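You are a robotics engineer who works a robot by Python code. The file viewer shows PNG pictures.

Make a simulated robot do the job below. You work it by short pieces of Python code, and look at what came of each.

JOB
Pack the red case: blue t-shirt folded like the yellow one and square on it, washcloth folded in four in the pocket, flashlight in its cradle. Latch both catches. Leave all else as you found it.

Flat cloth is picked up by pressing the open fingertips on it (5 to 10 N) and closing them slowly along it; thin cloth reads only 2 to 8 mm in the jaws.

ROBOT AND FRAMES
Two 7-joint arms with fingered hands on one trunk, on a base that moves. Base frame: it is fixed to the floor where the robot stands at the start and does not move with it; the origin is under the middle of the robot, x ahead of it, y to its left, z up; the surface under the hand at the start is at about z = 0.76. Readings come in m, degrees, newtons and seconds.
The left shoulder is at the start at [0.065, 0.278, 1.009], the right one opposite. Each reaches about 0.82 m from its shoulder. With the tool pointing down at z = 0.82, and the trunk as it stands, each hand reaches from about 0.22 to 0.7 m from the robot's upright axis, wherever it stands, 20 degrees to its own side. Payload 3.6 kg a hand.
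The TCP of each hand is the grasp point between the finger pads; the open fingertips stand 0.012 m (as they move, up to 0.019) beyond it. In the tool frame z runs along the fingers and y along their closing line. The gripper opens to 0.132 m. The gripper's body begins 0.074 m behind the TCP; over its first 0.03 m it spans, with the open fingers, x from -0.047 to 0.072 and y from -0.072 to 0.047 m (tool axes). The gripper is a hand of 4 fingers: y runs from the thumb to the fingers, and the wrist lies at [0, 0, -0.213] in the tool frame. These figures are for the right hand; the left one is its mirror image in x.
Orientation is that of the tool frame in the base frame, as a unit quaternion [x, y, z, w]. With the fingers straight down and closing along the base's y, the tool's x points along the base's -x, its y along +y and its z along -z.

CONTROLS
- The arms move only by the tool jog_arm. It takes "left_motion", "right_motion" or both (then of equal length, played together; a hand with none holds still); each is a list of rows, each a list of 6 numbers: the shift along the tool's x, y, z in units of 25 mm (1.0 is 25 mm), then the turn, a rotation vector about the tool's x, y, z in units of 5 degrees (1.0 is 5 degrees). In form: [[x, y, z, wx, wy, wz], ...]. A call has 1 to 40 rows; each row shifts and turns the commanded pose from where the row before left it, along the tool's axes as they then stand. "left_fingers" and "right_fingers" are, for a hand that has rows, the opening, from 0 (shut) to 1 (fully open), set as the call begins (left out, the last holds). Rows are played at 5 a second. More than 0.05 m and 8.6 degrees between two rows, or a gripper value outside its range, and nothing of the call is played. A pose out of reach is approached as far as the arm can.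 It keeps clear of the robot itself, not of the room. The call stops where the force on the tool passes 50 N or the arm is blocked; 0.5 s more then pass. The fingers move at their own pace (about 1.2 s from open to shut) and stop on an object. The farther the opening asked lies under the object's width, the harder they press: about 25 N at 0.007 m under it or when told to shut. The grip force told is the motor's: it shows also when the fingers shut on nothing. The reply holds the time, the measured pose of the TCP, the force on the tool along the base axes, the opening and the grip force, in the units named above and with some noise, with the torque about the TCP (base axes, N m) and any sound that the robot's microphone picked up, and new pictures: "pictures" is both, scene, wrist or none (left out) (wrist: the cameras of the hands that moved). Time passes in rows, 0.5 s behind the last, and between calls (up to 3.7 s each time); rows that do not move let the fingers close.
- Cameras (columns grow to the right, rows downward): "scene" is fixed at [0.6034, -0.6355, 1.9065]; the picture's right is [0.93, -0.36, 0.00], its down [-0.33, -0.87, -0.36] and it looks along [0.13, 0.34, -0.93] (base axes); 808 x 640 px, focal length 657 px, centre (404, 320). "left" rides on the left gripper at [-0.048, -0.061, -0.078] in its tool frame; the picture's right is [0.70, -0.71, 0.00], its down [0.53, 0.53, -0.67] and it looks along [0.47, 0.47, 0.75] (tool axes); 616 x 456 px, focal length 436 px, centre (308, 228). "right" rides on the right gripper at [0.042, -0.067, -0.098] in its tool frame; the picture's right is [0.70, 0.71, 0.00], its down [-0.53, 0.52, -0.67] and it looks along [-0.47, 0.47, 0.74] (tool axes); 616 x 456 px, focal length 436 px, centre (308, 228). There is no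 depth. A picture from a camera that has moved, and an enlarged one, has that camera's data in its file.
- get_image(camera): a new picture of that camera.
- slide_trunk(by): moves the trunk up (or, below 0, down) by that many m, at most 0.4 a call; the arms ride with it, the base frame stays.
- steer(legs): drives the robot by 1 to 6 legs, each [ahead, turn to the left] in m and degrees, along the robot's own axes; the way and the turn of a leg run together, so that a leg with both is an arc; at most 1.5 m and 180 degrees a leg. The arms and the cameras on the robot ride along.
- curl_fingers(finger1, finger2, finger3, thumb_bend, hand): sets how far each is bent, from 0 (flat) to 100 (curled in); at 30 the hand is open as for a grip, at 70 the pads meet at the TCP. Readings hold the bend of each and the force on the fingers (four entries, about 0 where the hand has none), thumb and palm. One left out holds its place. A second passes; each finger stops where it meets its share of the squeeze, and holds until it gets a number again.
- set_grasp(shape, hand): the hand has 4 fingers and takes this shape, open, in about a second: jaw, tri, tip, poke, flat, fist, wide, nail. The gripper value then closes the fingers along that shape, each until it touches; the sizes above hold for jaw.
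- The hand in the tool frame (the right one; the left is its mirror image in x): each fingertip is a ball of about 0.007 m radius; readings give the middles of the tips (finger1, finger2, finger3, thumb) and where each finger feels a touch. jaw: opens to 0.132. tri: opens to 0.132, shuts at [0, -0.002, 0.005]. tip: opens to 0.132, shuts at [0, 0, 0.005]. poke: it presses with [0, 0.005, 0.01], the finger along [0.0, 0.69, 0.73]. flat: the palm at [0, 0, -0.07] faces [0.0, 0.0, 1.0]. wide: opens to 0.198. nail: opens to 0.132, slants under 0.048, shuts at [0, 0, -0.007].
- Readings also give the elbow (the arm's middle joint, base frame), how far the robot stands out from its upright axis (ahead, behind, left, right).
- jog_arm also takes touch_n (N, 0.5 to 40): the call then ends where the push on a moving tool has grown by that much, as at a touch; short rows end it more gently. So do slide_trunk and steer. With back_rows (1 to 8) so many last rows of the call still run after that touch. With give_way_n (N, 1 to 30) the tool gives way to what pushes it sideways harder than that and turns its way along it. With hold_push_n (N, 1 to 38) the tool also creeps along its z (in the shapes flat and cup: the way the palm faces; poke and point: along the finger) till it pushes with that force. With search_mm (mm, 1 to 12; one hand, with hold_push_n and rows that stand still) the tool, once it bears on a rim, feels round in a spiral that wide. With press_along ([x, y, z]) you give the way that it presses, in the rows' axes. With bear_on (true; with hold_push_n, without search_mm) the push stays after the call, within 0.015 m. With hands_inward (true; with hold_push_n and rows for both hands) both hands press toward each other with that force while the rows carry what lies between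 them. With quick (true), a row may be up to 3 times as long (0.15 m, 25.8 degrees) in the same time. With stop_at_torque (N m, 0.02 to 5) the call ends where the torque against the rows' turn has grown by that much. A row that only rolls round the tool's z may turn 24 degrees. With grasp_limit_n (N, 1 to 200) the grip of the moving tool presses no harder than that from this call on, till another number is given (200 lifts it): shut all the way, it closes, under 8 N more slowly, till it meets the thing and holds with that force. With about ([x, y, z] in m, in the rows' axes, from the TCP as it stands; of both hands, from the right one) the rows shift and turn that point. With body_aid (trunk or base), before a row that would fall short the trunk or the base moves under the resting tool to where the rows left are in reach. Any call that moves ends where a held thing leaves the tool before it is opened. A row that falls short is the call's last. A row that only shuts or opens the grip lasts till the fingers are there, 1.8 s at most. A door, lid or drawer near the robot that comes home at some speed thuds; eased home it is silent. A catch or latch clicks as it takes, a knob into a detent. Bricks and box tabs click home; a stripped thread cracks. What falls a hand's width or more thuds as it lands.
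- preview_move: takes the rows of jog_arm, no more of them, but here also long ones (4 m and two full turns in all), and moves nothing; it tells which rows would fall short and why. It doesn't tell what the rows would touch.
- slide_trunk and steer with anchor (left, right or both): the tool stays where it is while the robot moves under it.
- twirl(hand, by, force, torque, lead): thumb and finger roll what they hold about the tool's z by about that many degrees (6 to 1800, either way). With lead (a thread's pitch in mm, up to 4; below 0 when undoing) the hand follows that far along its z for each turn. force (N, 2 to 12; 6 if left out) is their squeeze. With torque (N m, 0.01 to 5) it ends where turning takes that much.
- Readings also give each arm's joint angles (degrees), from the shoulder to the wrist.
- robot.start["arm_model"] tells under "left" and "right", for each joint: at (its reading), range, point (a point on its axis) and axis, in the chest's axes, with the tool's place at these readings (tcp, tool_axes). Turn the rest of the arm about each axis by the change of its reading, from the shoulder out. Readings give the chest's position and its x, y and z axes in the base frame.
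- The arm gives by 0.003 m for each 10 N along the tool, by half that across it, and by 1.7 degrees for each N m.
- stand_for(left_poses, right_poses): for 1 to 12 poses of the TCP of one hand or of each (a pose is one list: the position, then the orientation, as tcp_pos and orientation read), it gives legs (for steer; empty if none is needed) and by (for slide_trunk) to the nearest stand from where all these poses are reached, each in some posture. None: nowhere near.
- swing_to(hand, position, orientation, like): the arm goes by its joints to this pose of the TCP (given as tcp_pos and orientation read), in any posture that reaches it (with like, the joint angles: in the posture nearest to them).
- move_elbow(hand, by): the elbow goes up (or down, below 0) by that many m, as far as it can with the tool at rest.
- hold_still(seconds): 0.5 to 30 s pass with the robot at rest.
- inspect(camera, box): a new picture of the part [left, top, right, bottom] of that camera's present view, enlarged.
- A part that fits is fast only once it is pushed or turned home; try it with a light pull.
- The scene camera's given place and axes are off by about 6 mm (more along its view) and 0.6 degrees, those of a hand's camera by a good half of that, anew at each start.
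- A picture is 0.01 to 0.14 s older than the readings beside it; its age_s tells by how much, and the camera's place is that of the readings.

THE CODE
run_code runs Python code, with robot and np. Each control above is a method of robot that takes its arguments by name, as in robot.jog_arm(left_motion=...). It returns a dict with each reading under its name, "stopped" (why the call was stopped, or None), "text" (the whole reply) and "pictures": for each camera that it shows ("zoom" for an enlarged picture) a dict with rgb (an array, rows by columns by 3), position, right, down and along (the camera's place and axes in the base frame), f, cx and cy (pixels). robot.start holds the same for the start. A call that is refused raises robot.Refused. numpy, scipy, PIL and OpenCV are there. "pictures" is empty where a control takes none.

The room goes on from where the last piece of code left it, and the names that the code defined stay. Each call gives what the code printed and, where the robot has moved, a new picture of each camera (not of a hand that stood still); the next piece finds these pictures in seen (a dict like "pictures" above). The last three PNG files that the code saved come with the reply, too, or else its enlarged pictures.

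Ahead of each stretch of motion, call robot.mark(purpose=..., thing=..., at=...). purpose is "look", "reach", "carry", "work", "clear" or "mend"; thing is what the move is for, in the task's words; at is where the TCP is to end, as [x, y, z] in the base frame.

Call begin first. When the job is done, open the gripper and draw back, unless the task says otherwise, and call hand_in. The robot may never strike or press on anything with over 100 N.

Request:
begin()

```text
The code runs in /workdir/runs/start0.
clock: 0.0
left_tcp_pos: [0.3338, 0.255, 0.9306]
left_orientation: [0.001, 1.0, 0.002, 0.003]
left_contact_force: [0.0, 0.0, 0.0]
left_torque: [0.0, 0.0, 0.0]
left_gripper_width: 0.132
left_grip_force: 0.0
left_shape: jaw
left_bend: [30.0, 30.0, 30.0, 30.0]
left_finger forces: [0.0, 0.0, 0.0, 0.1, 0.0, 0.0]
left_fingertips: [[-0.0725, -0.0001, 0.0049], [0.0, 0.0731, 0.0052], [0.073, 0.0001, 0.0045], [0.0006, -0.0731, 0.0057]]
left_joint angles: [74.9, 68.7, -31.5, 131.5, -68.5, 112.5, -7.0]
left_elbow: [0.274, 0.5109, 1.0259]
right_tcp_pos: [0.4658, -0.1258, 1.0039]
right_orientation: [-0.002, 1.0, -0.001, -0.002]
right_contact_force: [0.0, 0.0, 0.0]
right_torque: [0.0, 0.0, 0.0]
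right_gripper_width: 0.132
right_grip_force: 0.1
right_shape: jaw
right_bend: [30.0, 30.0, 30.0, 30.0]
right_finger forces: [0.0, 0.1, 0.0, 0.0, 0.0, 0.0]
right_fingertips: [[0.0719, -0.0002, 0.0048], [-0.0001, 0.0727, 0.0049], [-0.0727, -0.0001, 0.0052], [0.0002, -0.0737, 0.0053]]
right_joint angles: [101.6, 42.8, -51.2, 88.3, 101.9, -115.2, -18.2]
right_elbow: [0.3579, -0.362, 1.091]
trunk travel left (down, up): [-0.275, 0.401]
robot x, y, heading: [-0.002, 0.0001, -0.0]
stands out: [0.55, 0.25, 0.58, 0.44]
chest position: [0.0253, -0.0001, 0.9979]
chest axes: [[0.9932, 0.0, -0.1161], [0.0, 1.0, 0.0], [0.1161, 0.0, 0.9932]]
at 0 s; pictures: scene, right, left
```

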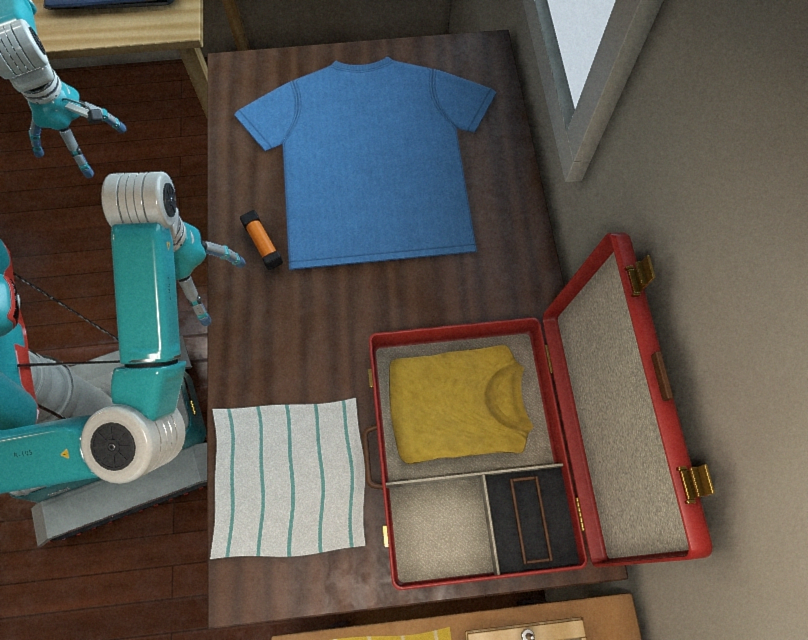

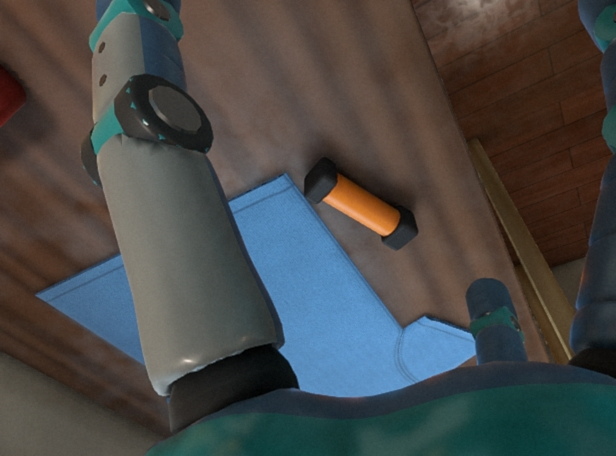

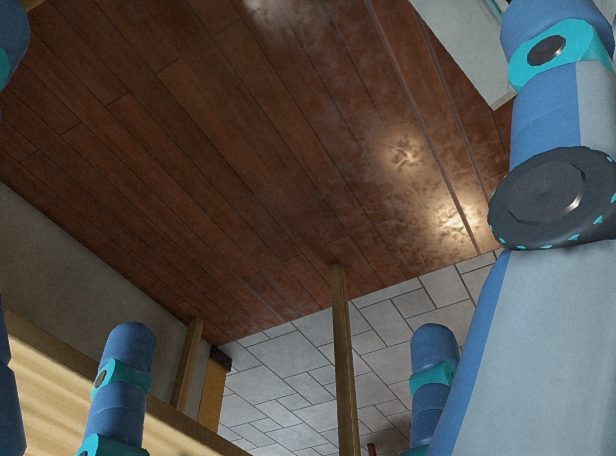

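```python
import json
print(robot.start.keys())
for k,v in robot.start.items():
    if k not in ('pictures','text'):
        print(k, v)
p=robot.start['pictures']['scene']
print({k:v for k,v in p.items() if k!='rgb'})
z=robot.inspect(camera='scene', box=[350,290,600,600])
print(z['text'])
print({k:v for k,v in z['pictures']['zoom'].items() if k!='rgb'}, z['pictures']['zoom']['rgb'].shape)
z2=robot.inspect(camera='scene', box=[210,30,520,290])
z3=robot.inspect(camera='scene', box=[520,210,740,590])
```

```text
dict_keys(['stopped', 'text', 'clock', 'left_tcp_pos', 'left_orientation', 'left_contact_force', 'left_torque', 'left_gripper_width', 'left_grip_force', 'left_shape', 'left_bend', 'left_finger forces', 'left_fingertips', 'left_joint angles', 'left_elbow', 'right_tcp_pos', 'right_orientation', 'right_contact_force', 'right_torque', 'right_gripper_width', 'right_grip_force', 'right_shape', 'right_bend', 'right_finger forces', 'right_fingertips', 'right_joint angles', 'right_elbow', 'trunk travel left (down, up)', 'robot x, y, heading', 'stands out', 'chest position', 'chest axes', 'pictures', 'arm_model'])
stopped None
clock 0.0
left_tcp_pos [0.3338, 0.255, 0.9306]
left_orientation [0.001, 1.0, 0.002, 0.003]
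left_contact_force [0.0, 0.0, 0.0]
left_torque [0.0, 0.0, 0.0]
left_gripper_width 0.132
left_grip_force 0.0
left_shape jaw
left_bend [30.0, 30.0, 30.0, 30.0]
left_finger forces [0.0, 0.0, 0.0, 0.1, 0.0, 0.0]
left_fingertips [[-0.0725, -0.0001, 0.0049], [0.0, 0.0731, 0.0052], [0.073, 0.0001, 0.0045], [0.0006, -0.0731, 0.0057]]
left_joint angles [74.9, 68.7, -31.5, 131.5, -68.5, 112.5, -7.0]
left_elbow [0.274, 0.5109, 1.0259]
right_tcp_pos [0.4658, -0.1258, 1.0039]
right_orientation [-0.002, 1.0, -0.001, -0.002]
right_contact_force [0.0, 0.0, 0.0]
right_torque [0.0, 0.0, 0.0]
right_gripper_width 0.132
right_grip_force 0.1
right_shape jaw
right_bend [30.0, 30.0, 30.0, 30.0]
right_finger forces [0.0, 0.1, 0.0, 0.0, 0.0, 0.0]
right_fingertips [[0.0719, -0.0002, 0.0048], [-0.0001, 0.0727, 0.0049], [-0.0727, -0.0001, 0.0052], [0.0002, -0.0737, 0.0053]]
right_joint angles [101.6, 42.8, -51.2, 88.3, 101.9, -115.2, -18.2]
right_elbow [0.3579, -0.362, 1.091]
trunk travel left (down, up) [-0.275, 0.401]
robot x, y, heading [-0.002, 0.0001, -0.0]
stands out [0.55, 0.25, 0.58, 0.44]
chest position [0.0253, -0.0001, 0.9979]
chest axes [[0.9932, 0.0, -0.1161], [0.0, 1.0, 0.0], [0.1161, 0.0, 0.9932]]
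arm_model {'left': {'at': [74.85, 68.68, -31.49, 131.47, -68.5, 112.52, -7.0], 'range': [[-66.0, 170.0], [-23.0, 147.0], [-147.0, 147.0], [2.0, 144.0], [-164.0, 164.0], [-115.0, 115.0], [-172.0, 172.0]], 'point': [[0.0188, 0.2146, 0.0014], [0.0382, 0.2782, 0.0156], [0.0945, 0.3527, 0.0228], [0.2437, 0.5112, 0.0566], [0.2746, 0.4339, 0.1057], [0.2872, 0.254, 0.1822], [0.2939, 0.2542, 0.1276]], 'axis': [[0.0003, -0.9553, -0.2955], [0.2604, -0.2853, 0.9224], [-0.6009, -0.7957, -0.0764], [0.5085, -0.3067, -0.8046], [-0.0643, 0.9183, -0.3906], [0.9853, 0.1205, 0.1212], [-0.1217, -0.0034, 0.9926]], 'slides': [False, False, False, False, False, False, False], 'tcp': [0.3131, 0.2548, -0.0291], 'tool_axes': [[-0.9926, 0.0014, -0.1217], [0.0009, 1.0, 0.0035], [0.1217, 0.0034, -0.9926]]}, 'right': {'at': [101.6, 42.84, -51.19, 88.32, 101.95, -115.16, -18.2], 'range': [[-66.0, 170.0], [-23.0, 147.0], [-147.0, 147.0], [2.0, 144.0], [-164.0, 164.0], [-115.0, 115.0], [-172.0, 172.0]], 'point': [[0.0188, -0.2146, 0.0014], [0.0385, -0.2755, 0.0245], [0.1211, -0.3092, 0.0528], [0.3199, -0.3624, 0.1317], [0.3666, -0.2942, 0.1818], [0.4116, -0.1255, 0.2705], [0.4178, -0.1256, 0.2158]], 'axis': [[-0.0003, -0.9553, 0.2955], [0.2021, -0.2895, -0.9356], [0.8827, -0.36, 0.302], [-0.4234, -0.3304, 0.8436], [0.2297, 0.8616, 0.4527], [0.945, -0.3086, 0.108], [0.113, -0.0016, -0.9936]], 'slides': [False, False, False, False, False, False, False], 'tcp': [0.4356, -0.1258, 0.0589], 'tool_axes': [[-0.9936, -0.0039, -0.113], [-0.0037, 1.0, -0.002], [0.113, -0.0016, -0.9936]]}}
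{'position': array([ 0.6034, -0.6355,  1.9065]), 'right': array([ 0.9334, -0.3587,  0.    ]), 'down': array([-0.3343, -0.8699, -0.3626]), 'along': array([ 0.1301,  0.3385, -0.9319]), 'f': 657.3, 'cx': 404.0, 'cy': 320.0, 'age_s': 0.026}
2.06 times; it has an f, cx and cy of its own
{'position': array([ 0.6034, -0.6355,  1.9065]), 'right': array([ 0.9334, -0.3587,  0.    ]), 'down': array([-0.3343, -0.8699, -0.3626]), 'along': array([ 0.1301,  0.3385, -0.9319]), 'f': 1357.1, 'cx': 257.4, 'cy': 61.9, 'age_s': 0.026} (640, 808, 3)
at 0 s; pictures: 002_zoom.png, 003_zoom.png, 004_zoom.png
```

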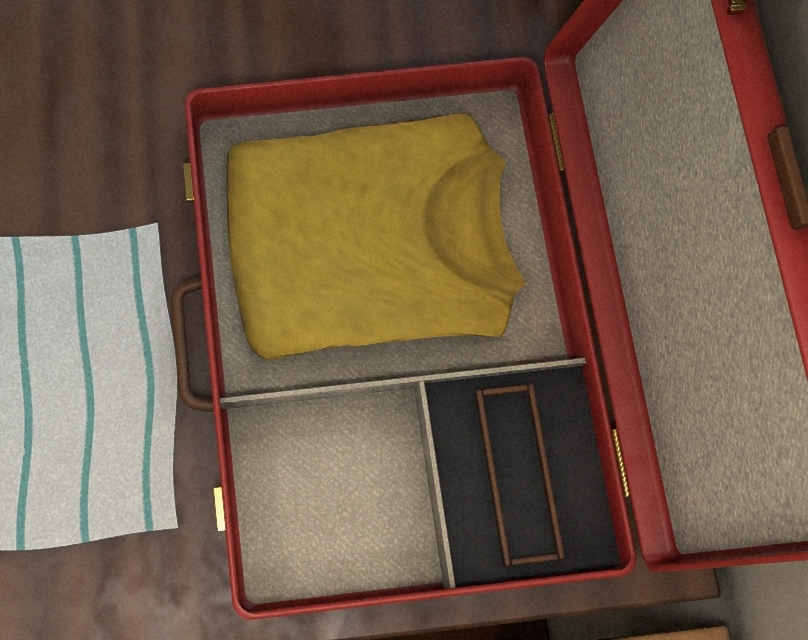

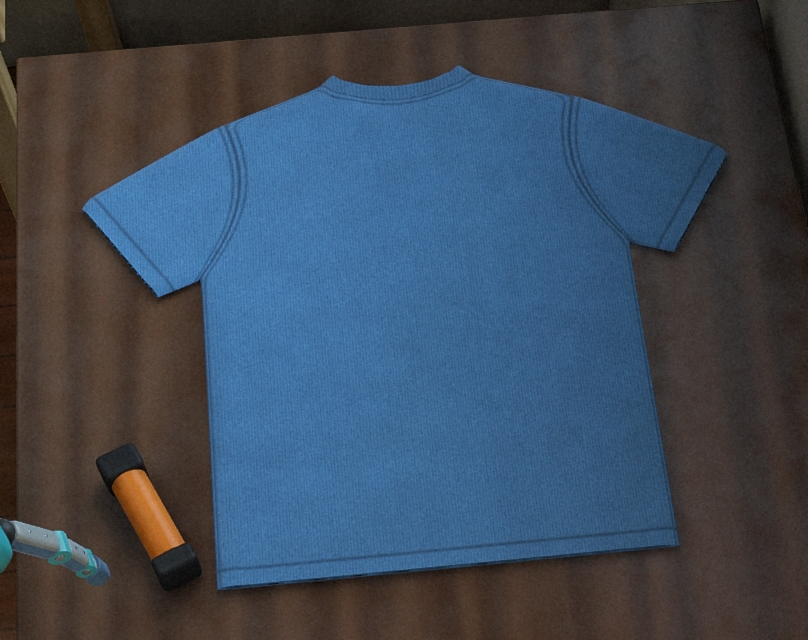

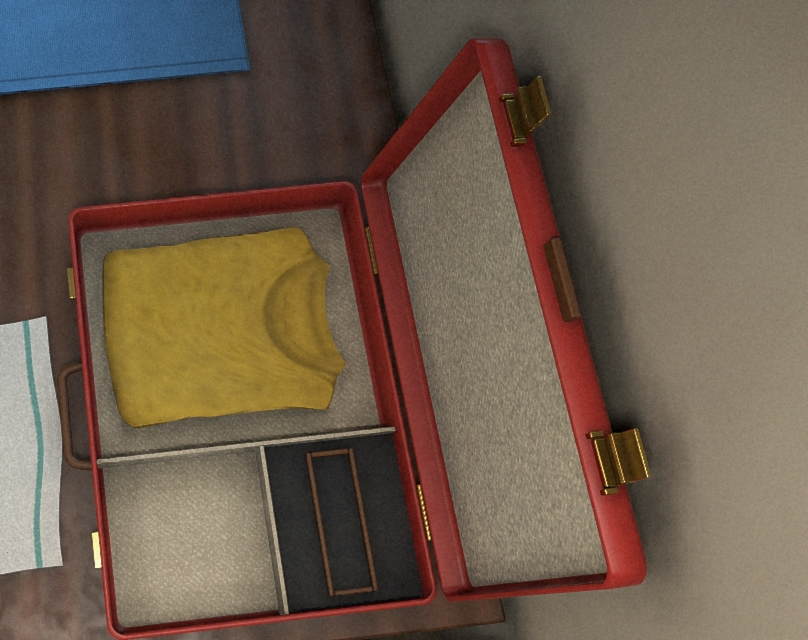

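```python
import cv2, os
from PIL import Image, ImageDraw
from scipy.spatial.transform import Rotation as Rot
np.set_printoptions(precision=4, suppress=True, linewidth=160)
S0=robot.start['pictures']['scene']
def ray(p,u,v):
    d=p['along']+p['right']*(u-p['cx'])/p['f']+p['down']*(v-p['cy'])/p['f']
    return d/np.linalg.norm(d)
def bp(p,u,v,z=0.76):
    d=ray(p,u,v); t=(z-p['position'][2])/d[2]
    return p['position']+t*d
def proj(p,X):
    X=np.asarray(X,float); d=X-p['position']
    a=d@p['along']
    return np.stack([p['cx']+p['f']*(d@p['right'])/a, p['cy']+p['f']*(d@p['down'])/a],-1)
def tri(obs):
    A=np.zeros((3,3));b=np.zeros(3)
    for p,u,v in obs:
        d=ray(p,u,v); M=np.eye(3)-np.outer(d,d); A+=M;b+=M@p['position']
    X=np.linalg.solve(A,b)
    return X,[np.linalg.norm(np.cross(X-p['position'],ray(p,u,v))) for p,u,v in obs]
pts={'tableTL':(208,53),'tableTR':(509,30),'tableBL':(210,625),'tableBR':(626,578),
'hemL':(289,269),'hemR':(476,252),'pitL':(283,146),'pitR':(457,128),'slvL1':(235,115),'slvL2':(264,151),'slvR1':(496,93),'slvR2':(475,132),
'shL':(293,81),'shR':(432,68),'colL':(335,61),'colR':(389,58),
'wTL':(213,409),'wTR':(356,398),'wBL':(212,558),'wBR':(365,545),'fl1':(249,214),'fl2':(275,265)}
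for k,(u,v) in pts.items(): print(k,bp(S0,u,v))
R0=robot.start['pictures']['right']
print(R0['position'])
print(tri([(S0,289,269),(R0,286,173)]))
print(tri([(S0,476,252),(R0,36,295)]))
print(tri([(S0,283,146),(R0,403,328)]))
print(tri([(S0,264,151),(R0,424,315)]))
```

```text
tableTL [0.5852 0.5318 0.76  ]
tableTR [1.2372 0.3522 0.76  ]
tableBL [ 0.2902 -0.5931  0.76  ]
tableBR [ 0.9387 -0.7679  0.76  ]
hemL [ 0.5942 -0.0408  0.76  ]
hemR [ 0.9456 -0.1366  0.76  ]
pitL [0.6675 0.2352 0.76  ]
pitR [1.024  0.1469 0.76  ]
slvL1 [0.5955 0.3475 0.76  ]
slvL2 [0.627  0.2374 0.76  ]
slvR1 [1.1381 0.2012 0.76  ]
slvR2 [1.0554 0.1239 0.76  ]
shL [0.7381 0.3897 0.76  ]
shR [1.0343 0.3141 0.76  ]
colL [0.8415 0.4091 0.76  ]
colR [0.9559 0.3742 0.76  ]
wTL [ 0.3856 -0.2557  0.76  ]
wTR [ 0.6296 -0.328   0.76  ]
wBL [ 0.3192 -0.4971  0.76  ]
wBR [ 0.5603 -0.5682  0.76  ]
fl1 [0.556 0.104 0.76 ]
fl2 [ 0.5715 -0.0229  0.76  ]
[ 0.4241 -0.1928  1.1016]
(array([ 0.5944, -0.0498,  0.7792]), [np.float64(0.0009050795526474506), np.float64(0.00090507955264769)])
(array([ 0.9457, -0.1353,  0.7616]), [np.float64(0.001858699239076559), np.float64(0.0018586992390766078)])
(array([0.6675, 0.2249, 0.7717]), [np.float64(0.0012292683911908197), np.float64(0.001229268391190746)])
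(array([0.6291, 0.2202, 0.7762]), [np.float64(0.004628790654143633), np.float64(0.004628790654143786)])
at 0 s; pictures: none, as the robot has not moved
```

```python
TH=np.radians(-14.7)
EU=np.array([np.cos(TH),np.sin(TH),0]); EV=np.array([-np.sin(TH),np.cos(TH),0]); EZ=np.array([0,0,1.])
def T2B(u,v,z): return u*EU+v*EV+z*EZ
def B2T(X): X=np.asarray(X); return np.array([X@EU,X@EV,X[...,2]]).T if X.ndim>1 else np.array([X@EU,X@EV,X[2]])
def topview(p,u0,u1,v0,v1,z,res=0.001,grid=0.05,name='top.png',marks=None):
    # picture right = +u, picture up = +v
    us=np.arange(u0,u1,res); vs=np.arange(v1,v0,-res)
    U,V=np.meshgrid(us,vs)
    X=U[...,None]*EU+V[...,None]*EV+z*EZ
    uv=proj(p,X.reshape(-1,3)).reshape(U.shape+(2,)).astype(np.float32)
    im=cv2.remap(np.ascontiguousarray(p['rgb']),uv[...,0]-0.5,uv[...,1]-0.5,cv2.INTER_CUBIC)
    I=Image.fromarray(im); D=ImageDraw.Draw(I,'RGBA')
    if grid:
        for u in np.arange(np.ceil(u0/grid)*grid,u1,grid):
            x=(u-u0)/res; D.line([x,0,x,I.height],fill=(255,255,255,60)); D.text((x+2,2),'%.2f'%u,fill=(255,255,0,255))
        for v in np.arange(np.ceil(v0/grid)*grid,v1,grid):
            y=(v1-v)/res; D.line([0,y,I.width,y],fill=(255,255,255,60)); D.text((2,y+2),'%.2f'%v,fill=(255,255,0,255))
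    if marks:
        for (u,v) in marks:
            x=(u-u0)/res;y=(v1-v)/res; D.ellipse([x-3,y-3,x+3,y+3],outline=(255,0,255,255))
    if name: I.save(name)
    return np.array(I)
for k,(u,v) in pts.items(): print(k,B2T(bp(S0,u,v)))
topview(S0,0.35,1.25,-0.6,0.75,0.76,res=0.0013,name='top.png');
```

```text
tableTL [0.4311 0.6629 0.76  ]
tableTR [1.1073 0.6546 0.76  ]
tableBL [ 0.4312 -0.5     0.76  ]
tableBR [ 1.1028 -0.5046  0.76  ]
hemL [0.5851 0.1113 0.76  ]
hemR [0.9493 0.1078 0.76  ]
pitL [0.586  0.3969 0.76  ]
pitR [0.9532 0.4019 0.76  ]
slvL1 [0.4879 0.4872 0.76  ]
slvL2 [0.5462 0.3888 0.76  ]
slvR1 [1.0498 0.4834 0.76  ]
slvR2 [0.9895 0.3877 0.76  ]
shL [0.6151 0.5642 0.76  ]
shR [0.9208 0.5663 0.76  ]
colL [0.7101 0.6093 0.76  ]
colR [0.8296 0.6045 0.76  ]
wTL [ 0.4378 -0.1495  0.76  ]
wTR [ 0.6922 -0.1575  0.76  ]
wBL [ 0.4349 -0.3999  0.76  ]
wBR [ 0.6861 -0.4074  0.76  ]
fl1 [0.5114 0.2417 0.76  ]
fl2 [0.5586 0.1228 0.76  ]
at 0 s; pictures: top.png
```

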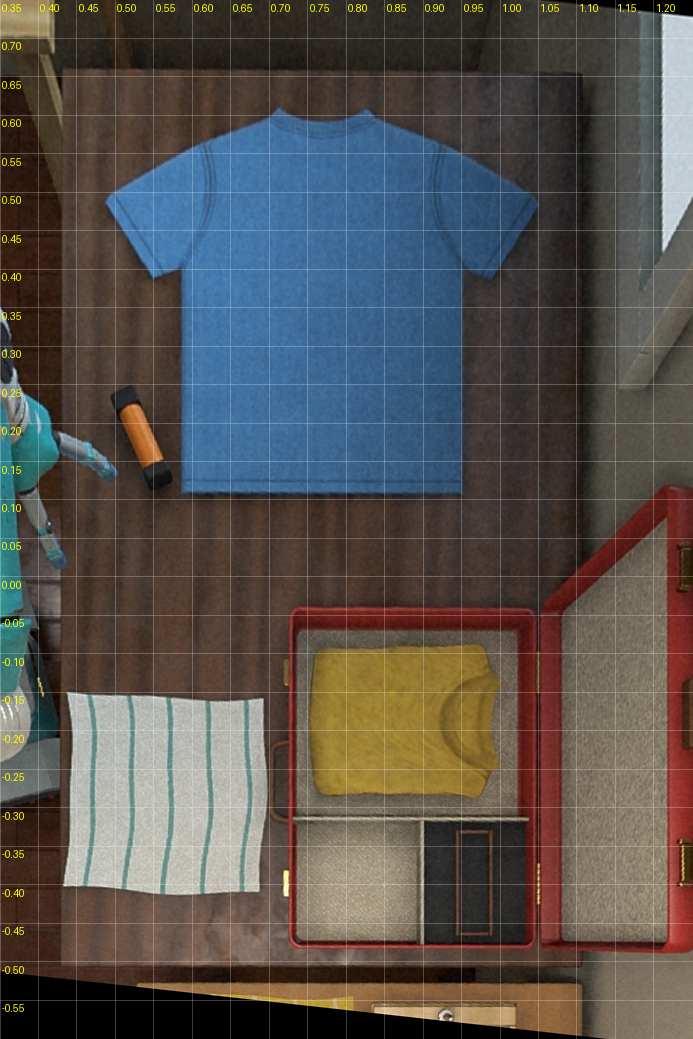

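```python
za=robot.inspect(camera='scene', box=[380,335,545,470])['pictures']['zoom']
zb=robot.inspect(camera='scene', box=[660,445,740,515])['pictures']['zoom']
zc=robot.inspect(camera='scene', box=[600,235,680,305])['pictures']['zoom']
```

```text
at 0 s; pictures: 005_zoom.png, 006_zoom.png, 007_zoom.png
```

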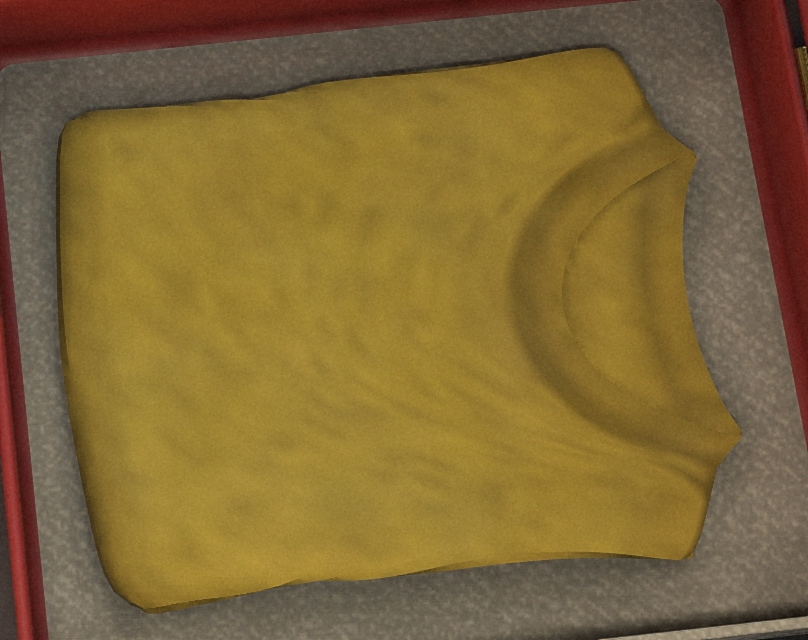

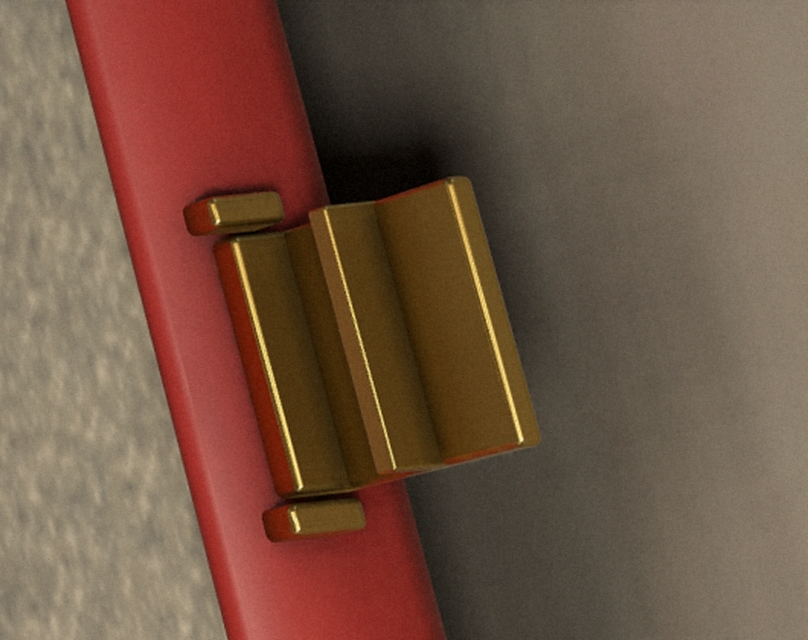

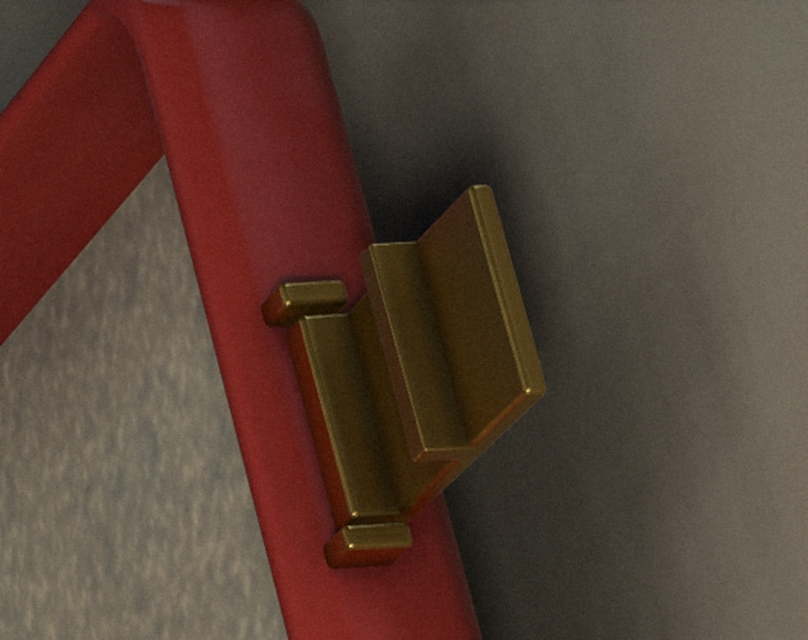

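```python
zd=robot.inspect(camera='scene', box=[330,420,510,600])['pictures']['zoom']
ze=robot.inspect(camera='scene', box=[470,455,600,585])['pictures']['zoom']
zf=robot.inspect(camera='right', box=[280,140,440,260])['pictures']['zoom']
```

```text
at 0 s; pictures: 008_zoom.png, 009_zoom.png, 010_zoom.png
```

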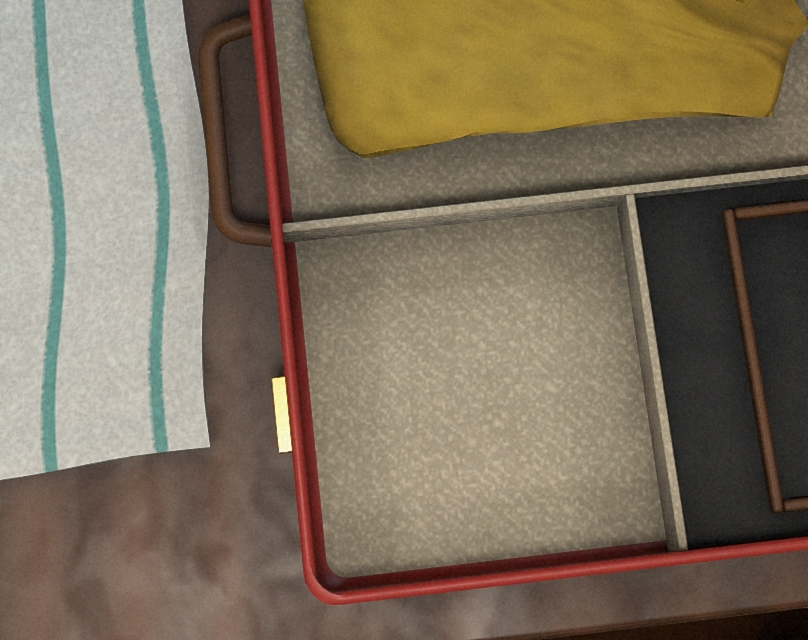

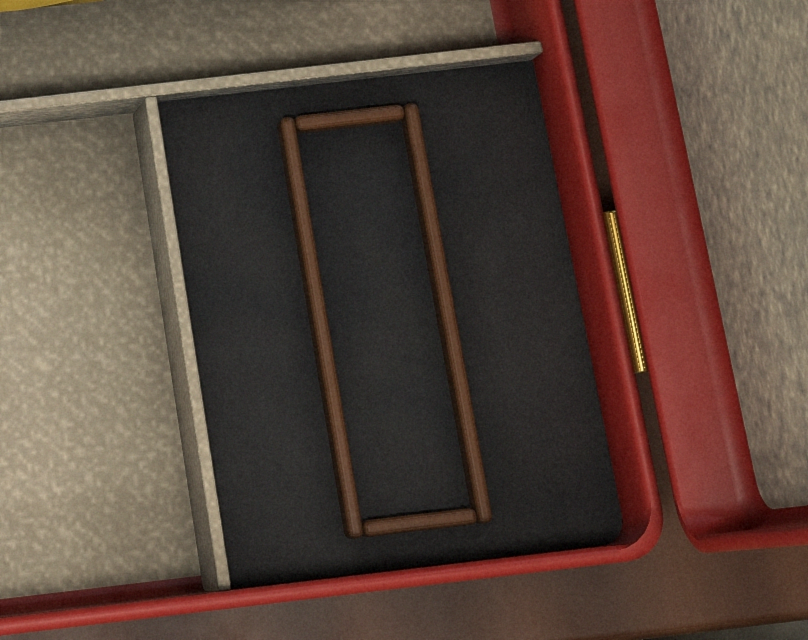

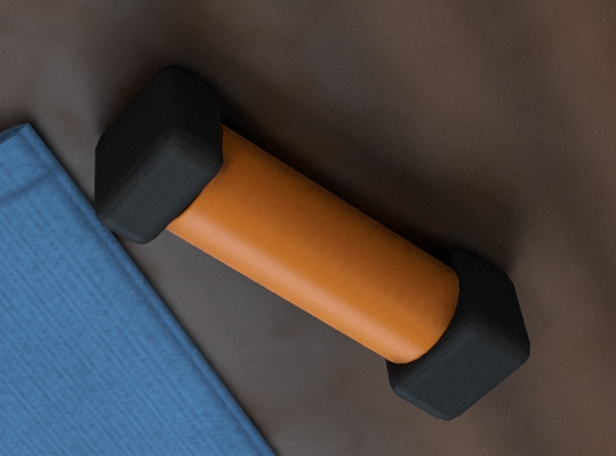

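```python
R0m=Rot.from_quat([0,1,0,0])
def ori(yaw=0,tilt=0,tiltdir=0):
    """yaw in table frame (deg); tilt: fingers lean toward table direction tiltdir (deg)"""
    R=Rot.from_euler('z',yaw,degrees=True)*R0m
    if tilt:
        a=np.radians(tiltdir); ax=np.array([np.sin(a),-np.cos(a),0])
        R=Rot.from_rotvec(ax*np.radians(tilt))*R
    return Rot.from_euler('z',TH)*R
def pose(u,v,z,R): return list(map(float,T2B(u,v,z)))+list(map(float,R.as_quat()))
print(ori(0,30,0).apply([0,0,1]))
for name,L,Rr in [
 ('far',[pose(1.0,0.45,0.772,ori())],[pose(0.93,0.14,0.772,ori())]),
 ('near',[pose(0.54,0.45,0.772,ori())],[pose(0.6,0.14,0.772,ori())]),
 ('both',[pose(0.54,0.45,0.772,ori()),pose(1.0,0.45,0.772,ori())],[pose(0.6,0.14,0.772,ori()),pose(0.93,0.14,0.772,ori())]),
 ('cradle',None,[pose(0.96,-0.39,0.80,ori(90))]),
 ]:
    try:
        kw={}
        if L: kw['left_poses']=L
        if Rr: kw['right_poses']=Rr
        r=robot.stand_for(**kw); print(name,r['text'])
    except Exception as e: print(name,'ERR',e)
```

```text
[ 0.4836 -0.1269 -0.866 ]
far legs: None
by: None
near legs: [[0.15, 0.0]]
by: 0.0
both legs: None
by: None
cradle legs: [[0.0, -36.9], [0.375, 0.0], [0.0, 36.9]]
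by: 0.0
at 0 s; pictures: scene
```

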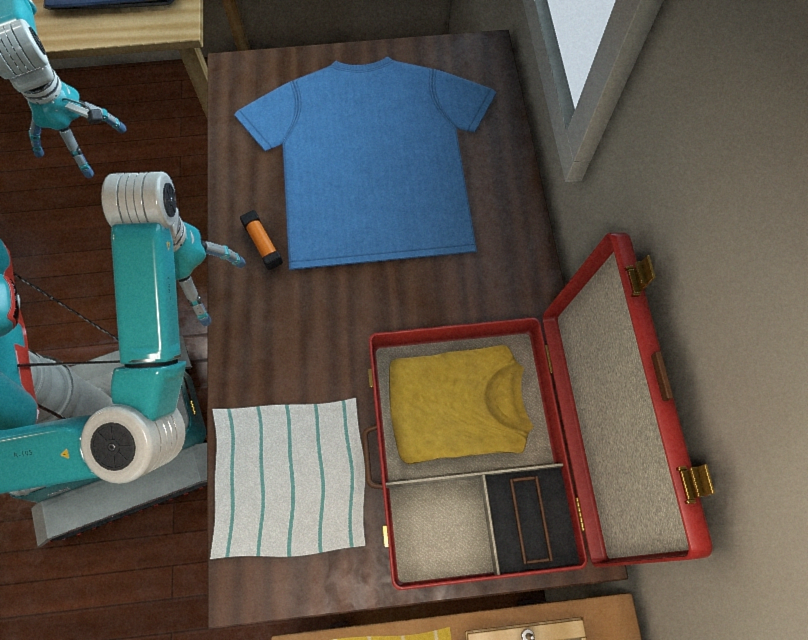

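```python
AM=robot.start['arm_model']
from scipy.optimize import least_squares
class Arm:
    def __init__(s,m):
        s.at=np.array(m['at']); s.rng=np.array(m['range']); s.pt=np.array(m['point']); s.ax=np.array(m['axis']); s.ax/=np.linalg.norm(s.ax,axis=1)[:,None]
        s.tcp=np.array(m['tcp']); s.R=Rot.from_matrix(np.array(m['tool_axes']).T).as_matrix()
    def fk(s,q,full=False):
        R=np.eye(3); t=np.zeros(3); P=[];A=[]
        d=np.radians(np.asarray(q)-s.at)
        for i in range(7):
            P.append(R@s.pt[i]+t); A.append(R@s.ax[i])
            k=s.ax[i]; K=np.array([[0,-k[2],k[1]],[k[2],0,-k[0]],[-k[1],k[0],0]])
            Ri=np.eye(3)+np.sin(d[i])*K+(1-np.cos(d[i]))*K@K
            t=R@(s.pt[i]-Ri@s.pt[i])+t; R=R@Ri
        if full: return R@s.tcp+t,R@s.R,np.array(P),np.array(A)
        return R@s.tcp+t,R@s.R
    def ik(s,p,Rm,q0,iters=60,margin=1.0):
        q=np.array(q0,float)
        for it in range(iters):
            x,R,P,A=s.fk(q,True)
            e=np.r_[p-x,0.25*Rot.from_matrix(Rm@R.T).as_rotvec()]
            if np.linalg.norm(e)<3e-4: break
            J=np.vstack([np.cross(A,x-P).T,0.25*A.T])
            free=np.ones(7,bool)
            for _ in range(3):
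                Jf=J*free
                dq=np.degrees(Jf.T@np.linalg.solve(Jf@Jf.T+4e-4*np.eye(6),e))
                bad=((q+dq<s.rng[:,0]+margin)&(dq<0)&(q<=s.rng[:,0]+margin+1e-6))|((q+dq>s.rng[:,1]-margin)&(dq>0)&(q>=s.rng[:,1]-margin-1e-6))
                if not (bad&free).any(): break
                free&=~bad
            m=np.abs(dq).max()
            if m>15: dq*=15/m
            q=np.clip(q+dq,s.rng[:,0]+margin,s.rng[:,1]-margin)
        x,R=s.fk(q)
        return q,np.linalg.norm(p-x),np.degrees(np.linalg.norm(Rot.from_matrix(Rm@R.T).as_rotvec()))
ARM={h:Arm(AM[h]) for h in ('left','right')}
st=robot.start
Cp=np.array(st['chest position']); Ca=np.array(st['chest axes']).T
for h in ARM:
    x,R,P,A=ARM[h].fk(st[h+'_joint angles'],True)
    print(h,Cp+Ca@x,st[h+'_tcp_pos']); print((Cp+P@Ca.T))
z=robot.inspect(camera='scene', box=[0,230,260,560])
```

```text
left [0.3329 0.2546 0.9328] [0.3338, 0.255, 0.9306]
[[0.0441 0.2145 0.9971]
 [0.0651 0.2781 1.009 ]
 [0.1218 0.3526 1.0096]
 [0.2739 0.5111 1.0261]
 [0.3102 0.4338 1.0712]
 [0.3315 0.2538 1.1457]
 [0.3318 0.254  1.0907]]
right [ 0.4649 -0.1259  1.0057] [0.4658, -0.1258, 1.0039]
[[ 0.0441 -0.2147  0.9971]
 [ 0.0664 -0.2756  1.0178]
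 [ 0.1517 -0.3092  1.0363]
 [ 0.3584 -0.3623  1.0915]
 [ 0.4106 -0.2941  1.1358]
 [ 0.4656 -0.1254  1.2186]
 [ 0.4654 -0.1255  1.1636]]
at 0 s; pictures: 016_zoom.png
```

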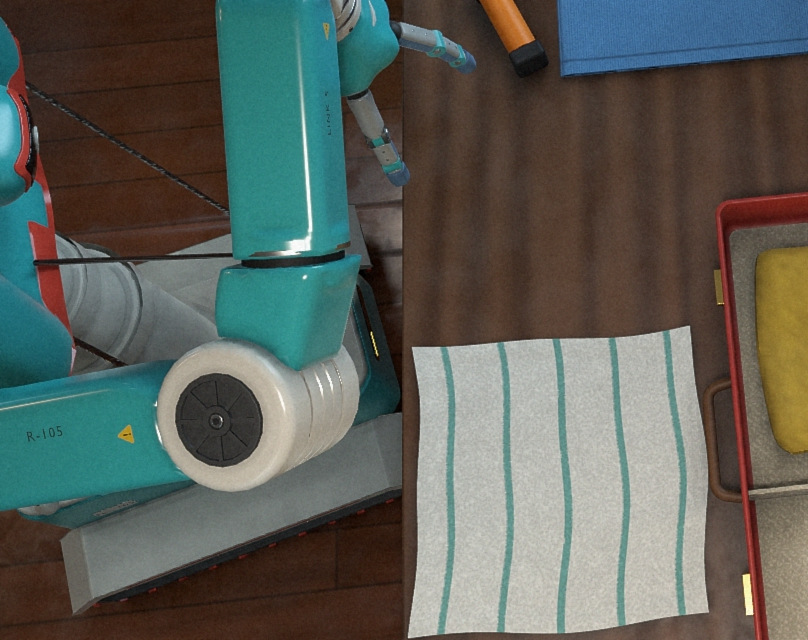

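```python
zb_=z['pictures']['zoom']
I=Image.fromarray(zb_['rgb']); D=ImageDraw.Draw(I)
for x,c in [(0,'yellow'),(0.1,'orange'),(0.2,'magenta')]:
    for zz in np.arange(0,1.11,0.1):
        a=proj(zb_,[x,0,zz]); D.ellipse([a[0]-3,a[1]-3,a[0]+3,a[1]+3],fill=c); D.text((a[0]+4,a[1]-12),'%.1f'%zz,fill=c)
I.save('ov.png')
for u in [0.85,0.9,0.93,0.96,1.0,1.03]:
    for tilt in [0,20]:
        r=robot.stand_for(left_poses=[pose(u,0.45,0.772,ori(0,tilt,0))])
        r2=robot.stand_for(right_poses=[pose(u,-0.3,0.80,ori(0,tilt,0))])
        print(u,tilt,r['legs'],r['by'],'|',r2['legs'],r2['by'])
```

```text
0.85 0 [[0.375, 0.0], [0.0, -15.0]] 0.0 | [[0.0, -18.4], [0.2372, 0.0], [0.0, 18.4]] 0.0
0.85 20 [[0.375, 0.0]] 0.0 | [[0.0, -26.6], [0.1677, 0.0], [0.0, 26.6]] 0.0
0.9 0 [[0.375, 0.0], [0.0, -15.0]] 0.0 | [[0.0, -14.0], [0.3092, 0.0], [0.0, 14.0]] 0.0
0.9 20 [[0.375, 0.0]] 0.0 | [[0.0, -18.4], [0.2372, 0.0], [0.0, 18.4]] 0.0
0.93 0 [[0.375, 0.0], [0.0, -30.0]] 0.0 | [[0.0, -26.6], [0.3354, 0.0], [0.0, 26.6]] 0.0
0.93 20 [[0.375, 0.0], [0.0, -15.0]] 0.0 | [[0.0, -33.7], [0.2704, 0.0], [0.0, 33.7]] 0.0
0.96 0 [[0.375, 0.0], [0.0, -30.0]] 0.0 | [[0.375, 0.0]] 0.0
0.96 20 [[0.375, 0.0], [0.0, -15.0]] 0.0 | [[0.3, 0.0]] 0.0
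1.0 0 [[0.0, 11.3], [0.3824, 0.0], [0.0, -71.3]] 0.0 | [[0.0, -26.6], [0.3354, 0.0], [0.0, 41.6]] 0.0
1.0 20 [[0.375, 0.0], [0.0, -30.0]] 0.0 | [[0.0, -26.6], [0.3354, 0.0], [0.0, 26.6]] 0.0
1.03 0 [[0.0, 11.3], [0.3824, 0.0], [0.0, -71.3]] 0.0 | [[0.0, -26.6], [0.3354, 0.0], [0.0, 56.6]] 0.0
1.03 20 [[0.375, 0.0], [0.0, -30.0]] 0.0 | [[0.375, 0.0]] 0.0
at 0 s; pictures: scene, ov.png
```

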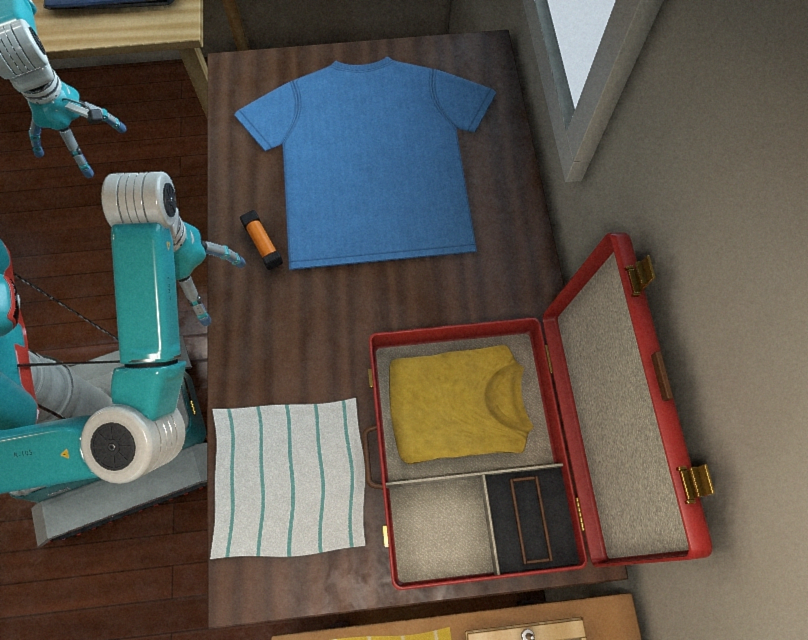

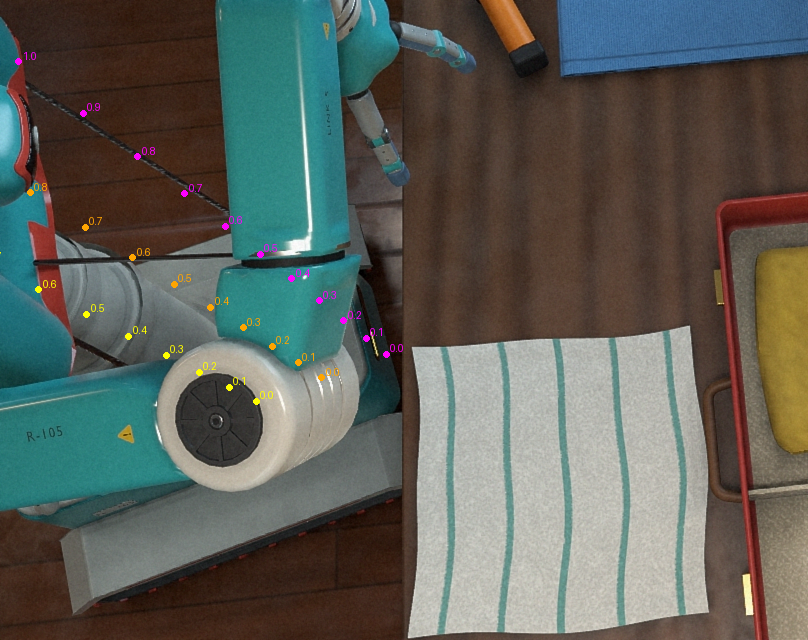

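```python
z1=robot.inspect(camera='scene', box=[0,0,280,200])['pictures']['zoom']
z2=robot.inspect(camera='right', box=[400,0,616,400])['pictures']['zoom']
z3=robot.inspect(camera='scene', box=[440,520,680,640])['pictures']['zoom']
L0=robot.start['pictures']['left']
print(B2T(L0['position']),B2T(R0['position']),B2T(S0['position']))
for n,(u,v) in dict(leg1=(339,263),leg2=(196,320),wall1=(0,182),wall2=(210,345),base=(495,110),base2=(410,0)).items():
    print(n,B2T(bp(L0,u,v,0)),B2T(bp(L0,u,v,0.1)))
print('R leg',B2T(bp(R0,473,140,0)), 'S leg', B2T(bp(S0,243,48,0)))
for zz in (0.6,0.7,0.76,0.85): print(zz,B2T(bp(L0,0,333,zz)),B2T(bp(L0,235,450,zz)),B2T(bp(S0,203,42,zz)),B2T(bp(S0,50,52,zz)))
```

```text
[0.3197 0.2847 1.0092] [ 0.4591 -0.0789  1.1016] [ 0.7449 -0.4616  1.9065]
leg1 [-0.6415  0.7259  0.    ] [-0.5463  0.6822  0.1   ]
leg2 [-0.6474  1.3424  0.    ] [-0.5516  1.2376  0.1   ]
wall1 [0.1327 1.4061 0.    ] [0.1512 1.295  0.1   ]
wall2 [-0.8064  1.4018  0.    ] [-0.6948  1.2911  0.1   ]
base [-0.3475  0.136   0.    ] [-0.2814  0.1508  0.1   ]
base2 [-0.0053  0.2272  0.    ] [0.0269 0.2329 0.1   ]
R leg [0.3741 0.7201 0.    ] S leg [0.3522 1.4177 0.    ]
0.6 [0.0576 1.0082 0.6   ] [-0.4999  0.9549  0.6   ] [0.3748 0.8572 0.6   ] [-0.0107  0.8671  0.6   ]
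0.7 [0.1216 0.8314 0.7   ] [-0.2996  0.7912  0.7   ] [0.4031 0.7563 0.7   ] [0.0471 0.7654 0.7   ]
0.76 [0.1601 0.7253 0.76  ] [-0.1794  0.6929  0.76  ] [0.4201 0.6957 0.76  ] [0.0818 0.7044 0.76  ]
0.85 [0.2177 0.5662 0.85  ] [0.0008 0.5455 0.85  ] [0.4456 0.6048 0.85  ] [0.1339 0.6129 0.85  ]
at 0 s; pictures: 042_zoom.png, 043_zoom.png, 044_zoom.png
```

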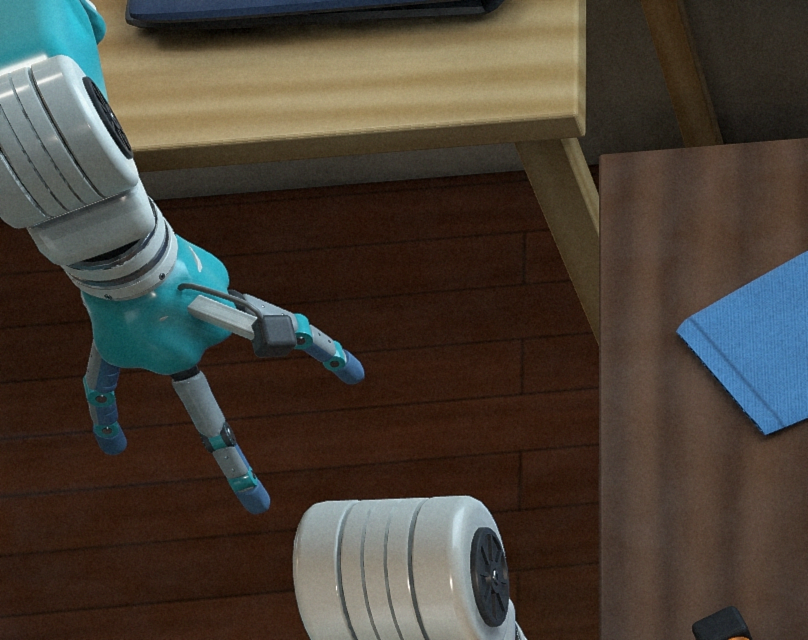

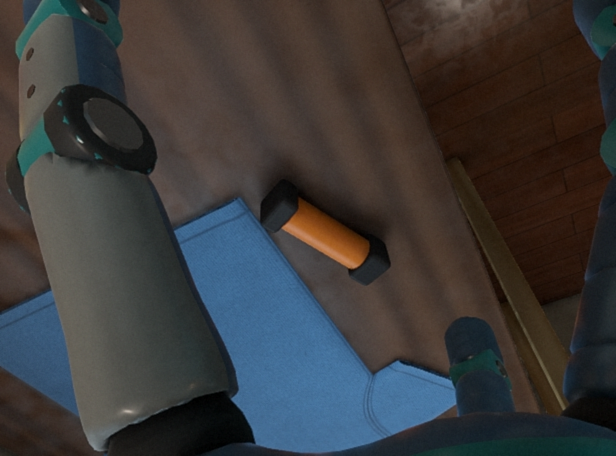

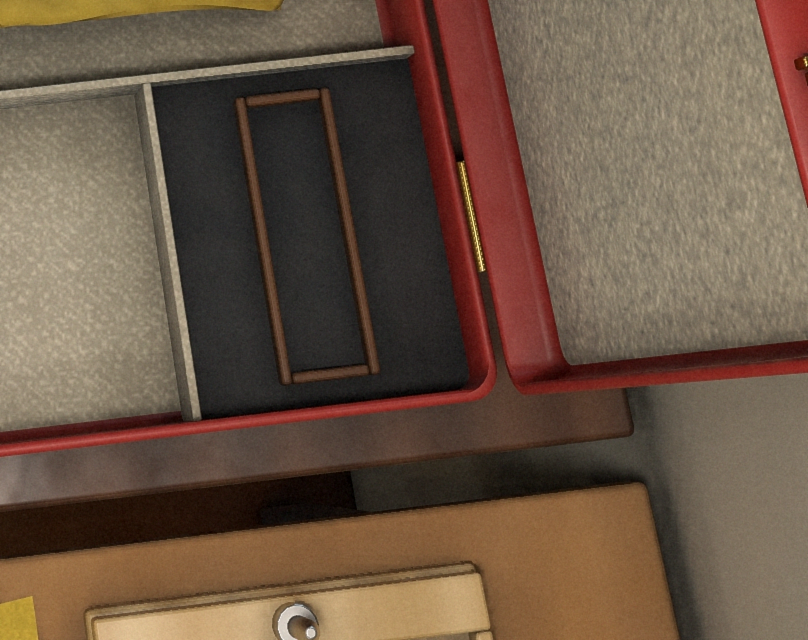

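```python
CH0=(np.array([0.0273,0,0.9979]),Ca.copy())
def chest_at(u,v,hd,dz=0,ch=None):
    ch=ch or CH0
    Rz=Rot.from_euler('z',TH+np.radians(hd)).as_matrix()
    return T2B(u,v,dz)+Rz@ch[0], Rz@ch[1]
rng=np.random.default_rng(0)
def reach(h,stand,uvz,R,seeds=None,n=4):
    cp,ca=chest_at(*stand); p=ca.T@(T2B(*uvz)-cp); Rm=ca.T@R.as_matrix()
    A=ARM[h]; best=None
    sd=list(seeds) if seeds is not None else [A.at]+[np.clip(A.at+rng.normal(0,30,7),A.rng[:,0]+2,A.rng[:,1]-2) for _ in range(n)]
    for q0 in sd:
        q,e,a=A.ik(p,Rm,q0)
        if best is None or e+a*0.004<best[1]+best[2]*0.004-1e-4: best=(q,e,a)
        if e<0.001 and a<0.3: break
    return best
for tilt in (0,10,20):
    for u in (0.85,0.9,0.93,0.96,1.0):
        a=reach('left',(0.27,0.31,0),(u,0.45,0.772),ori(0,tilt)); b=reach('right',(0.27,0.31,0),(u,0.17,0.772),ori(0,tilt))
        print(tilt,u,'L',a[0].round(),round(a[1],3),round(a[2],1),'R',b[0].round(),round(b[1],3),round(b[2],1))
zs=robot.inspect(camera='scene', box=[225,195,315,285])['pictures']['zoom']
```

```text
0 0.85 L [  80.   31.  -55.   68. -107.   98.  -41.] 0.0 0.0 R [ 83.  33. -63.  68.  80. -94. -40.] 0.0 0.0
0 0.9 L [  86.   22.  -56.   44. -108.   94.  -55.] 0.0 0.0 R [ 88.  24. -63.  44.  79. -91. -54.] 0.0 0.0
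0 0.93 L [  94.   10.  -57.   11. -107.   88.  -72.] 0.003 0.6 R [ 95.  11. -64.  11.  80. -88. -71.] 0.003 0.6
0 0.96 L [  96.   10.  -63.    7. -101.   85.  -74.] 0.024 2.9 R [ 96.   8. -66.   4.  82. -84. -76.] 0.025 2.9
0 1.0 L [ 95.  10. -67.   7. -98.  81. -75.] 0.051 6.1 R [ 95.  16. -79.  18.  94. -80. -69.] 0.053 5.7
10 0.85 L [  76.   35.  -55.   80. -114.   94.  -35.] 0.0 0.0 R [ 81.  37. -63.  81.  72. -88. -32.] 0.0 0.0
10 0.9 L [  81.   29.  -55.   62. -114.   90.  -45.] 0.0 0.0 R [ 84.  31. -63.  63.  73. -86. -43.] 0.0 0.0
10 0.93 L [  84.   24.  -55.   48. -114.   87.  -53.] 0.0 0.0 R [ 87.  25. -63.  48.  73. -84. -51.] 0.0 0.0
10 0.96 L [  91.   14.  -55.   20. -113.   81.  -67.] 0.0 0.0 R [ 93.  14. -63.  20.  75. -80. -66.] 0.0 0.0
10 1.0 L [  95.    9.  -62.    7. -106.   75.  -74.] 0.027 3.0 R [ 95.   9. -61.   7.  74. -75. -74.] 0.027 3.0
20 0.85 L [  73.   38.  -56.   91. -123.   90.  -28.] 0.0 0.0 R [ 79.  41. -65.  91.  63. -84. -25.] 0.0 0.0
20 0.9 L [  77.   33.  -55.   76. -123.   86.  -37.] 0.0 0.0 R [ 81.  36. -64.  76.  64. -80. -34.] 0.0 0.0
20 0.93 L [  79.   29.  -55.   64. -122.   83.  -43.] 0.0 0.0 R [ 83.  32. -64.  65.  65. -78. -41.] 0.0 0.0
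20 0.96 L [  83.   24.  -55.   51. -121.   79.  -50.] 0.0 0.0 R [ 86.  26. -64.  51.  66. -75. -48.] 0.0 0.0
20 1.0 L [  93.   10.  -54.   11. -117.   69.  -70.] 0.002 0.3 R [ 94.  10. -62.  11.  71. -68. -70.] 0.002 0.3
at 0 s; pictures: 045_zoom.png
```

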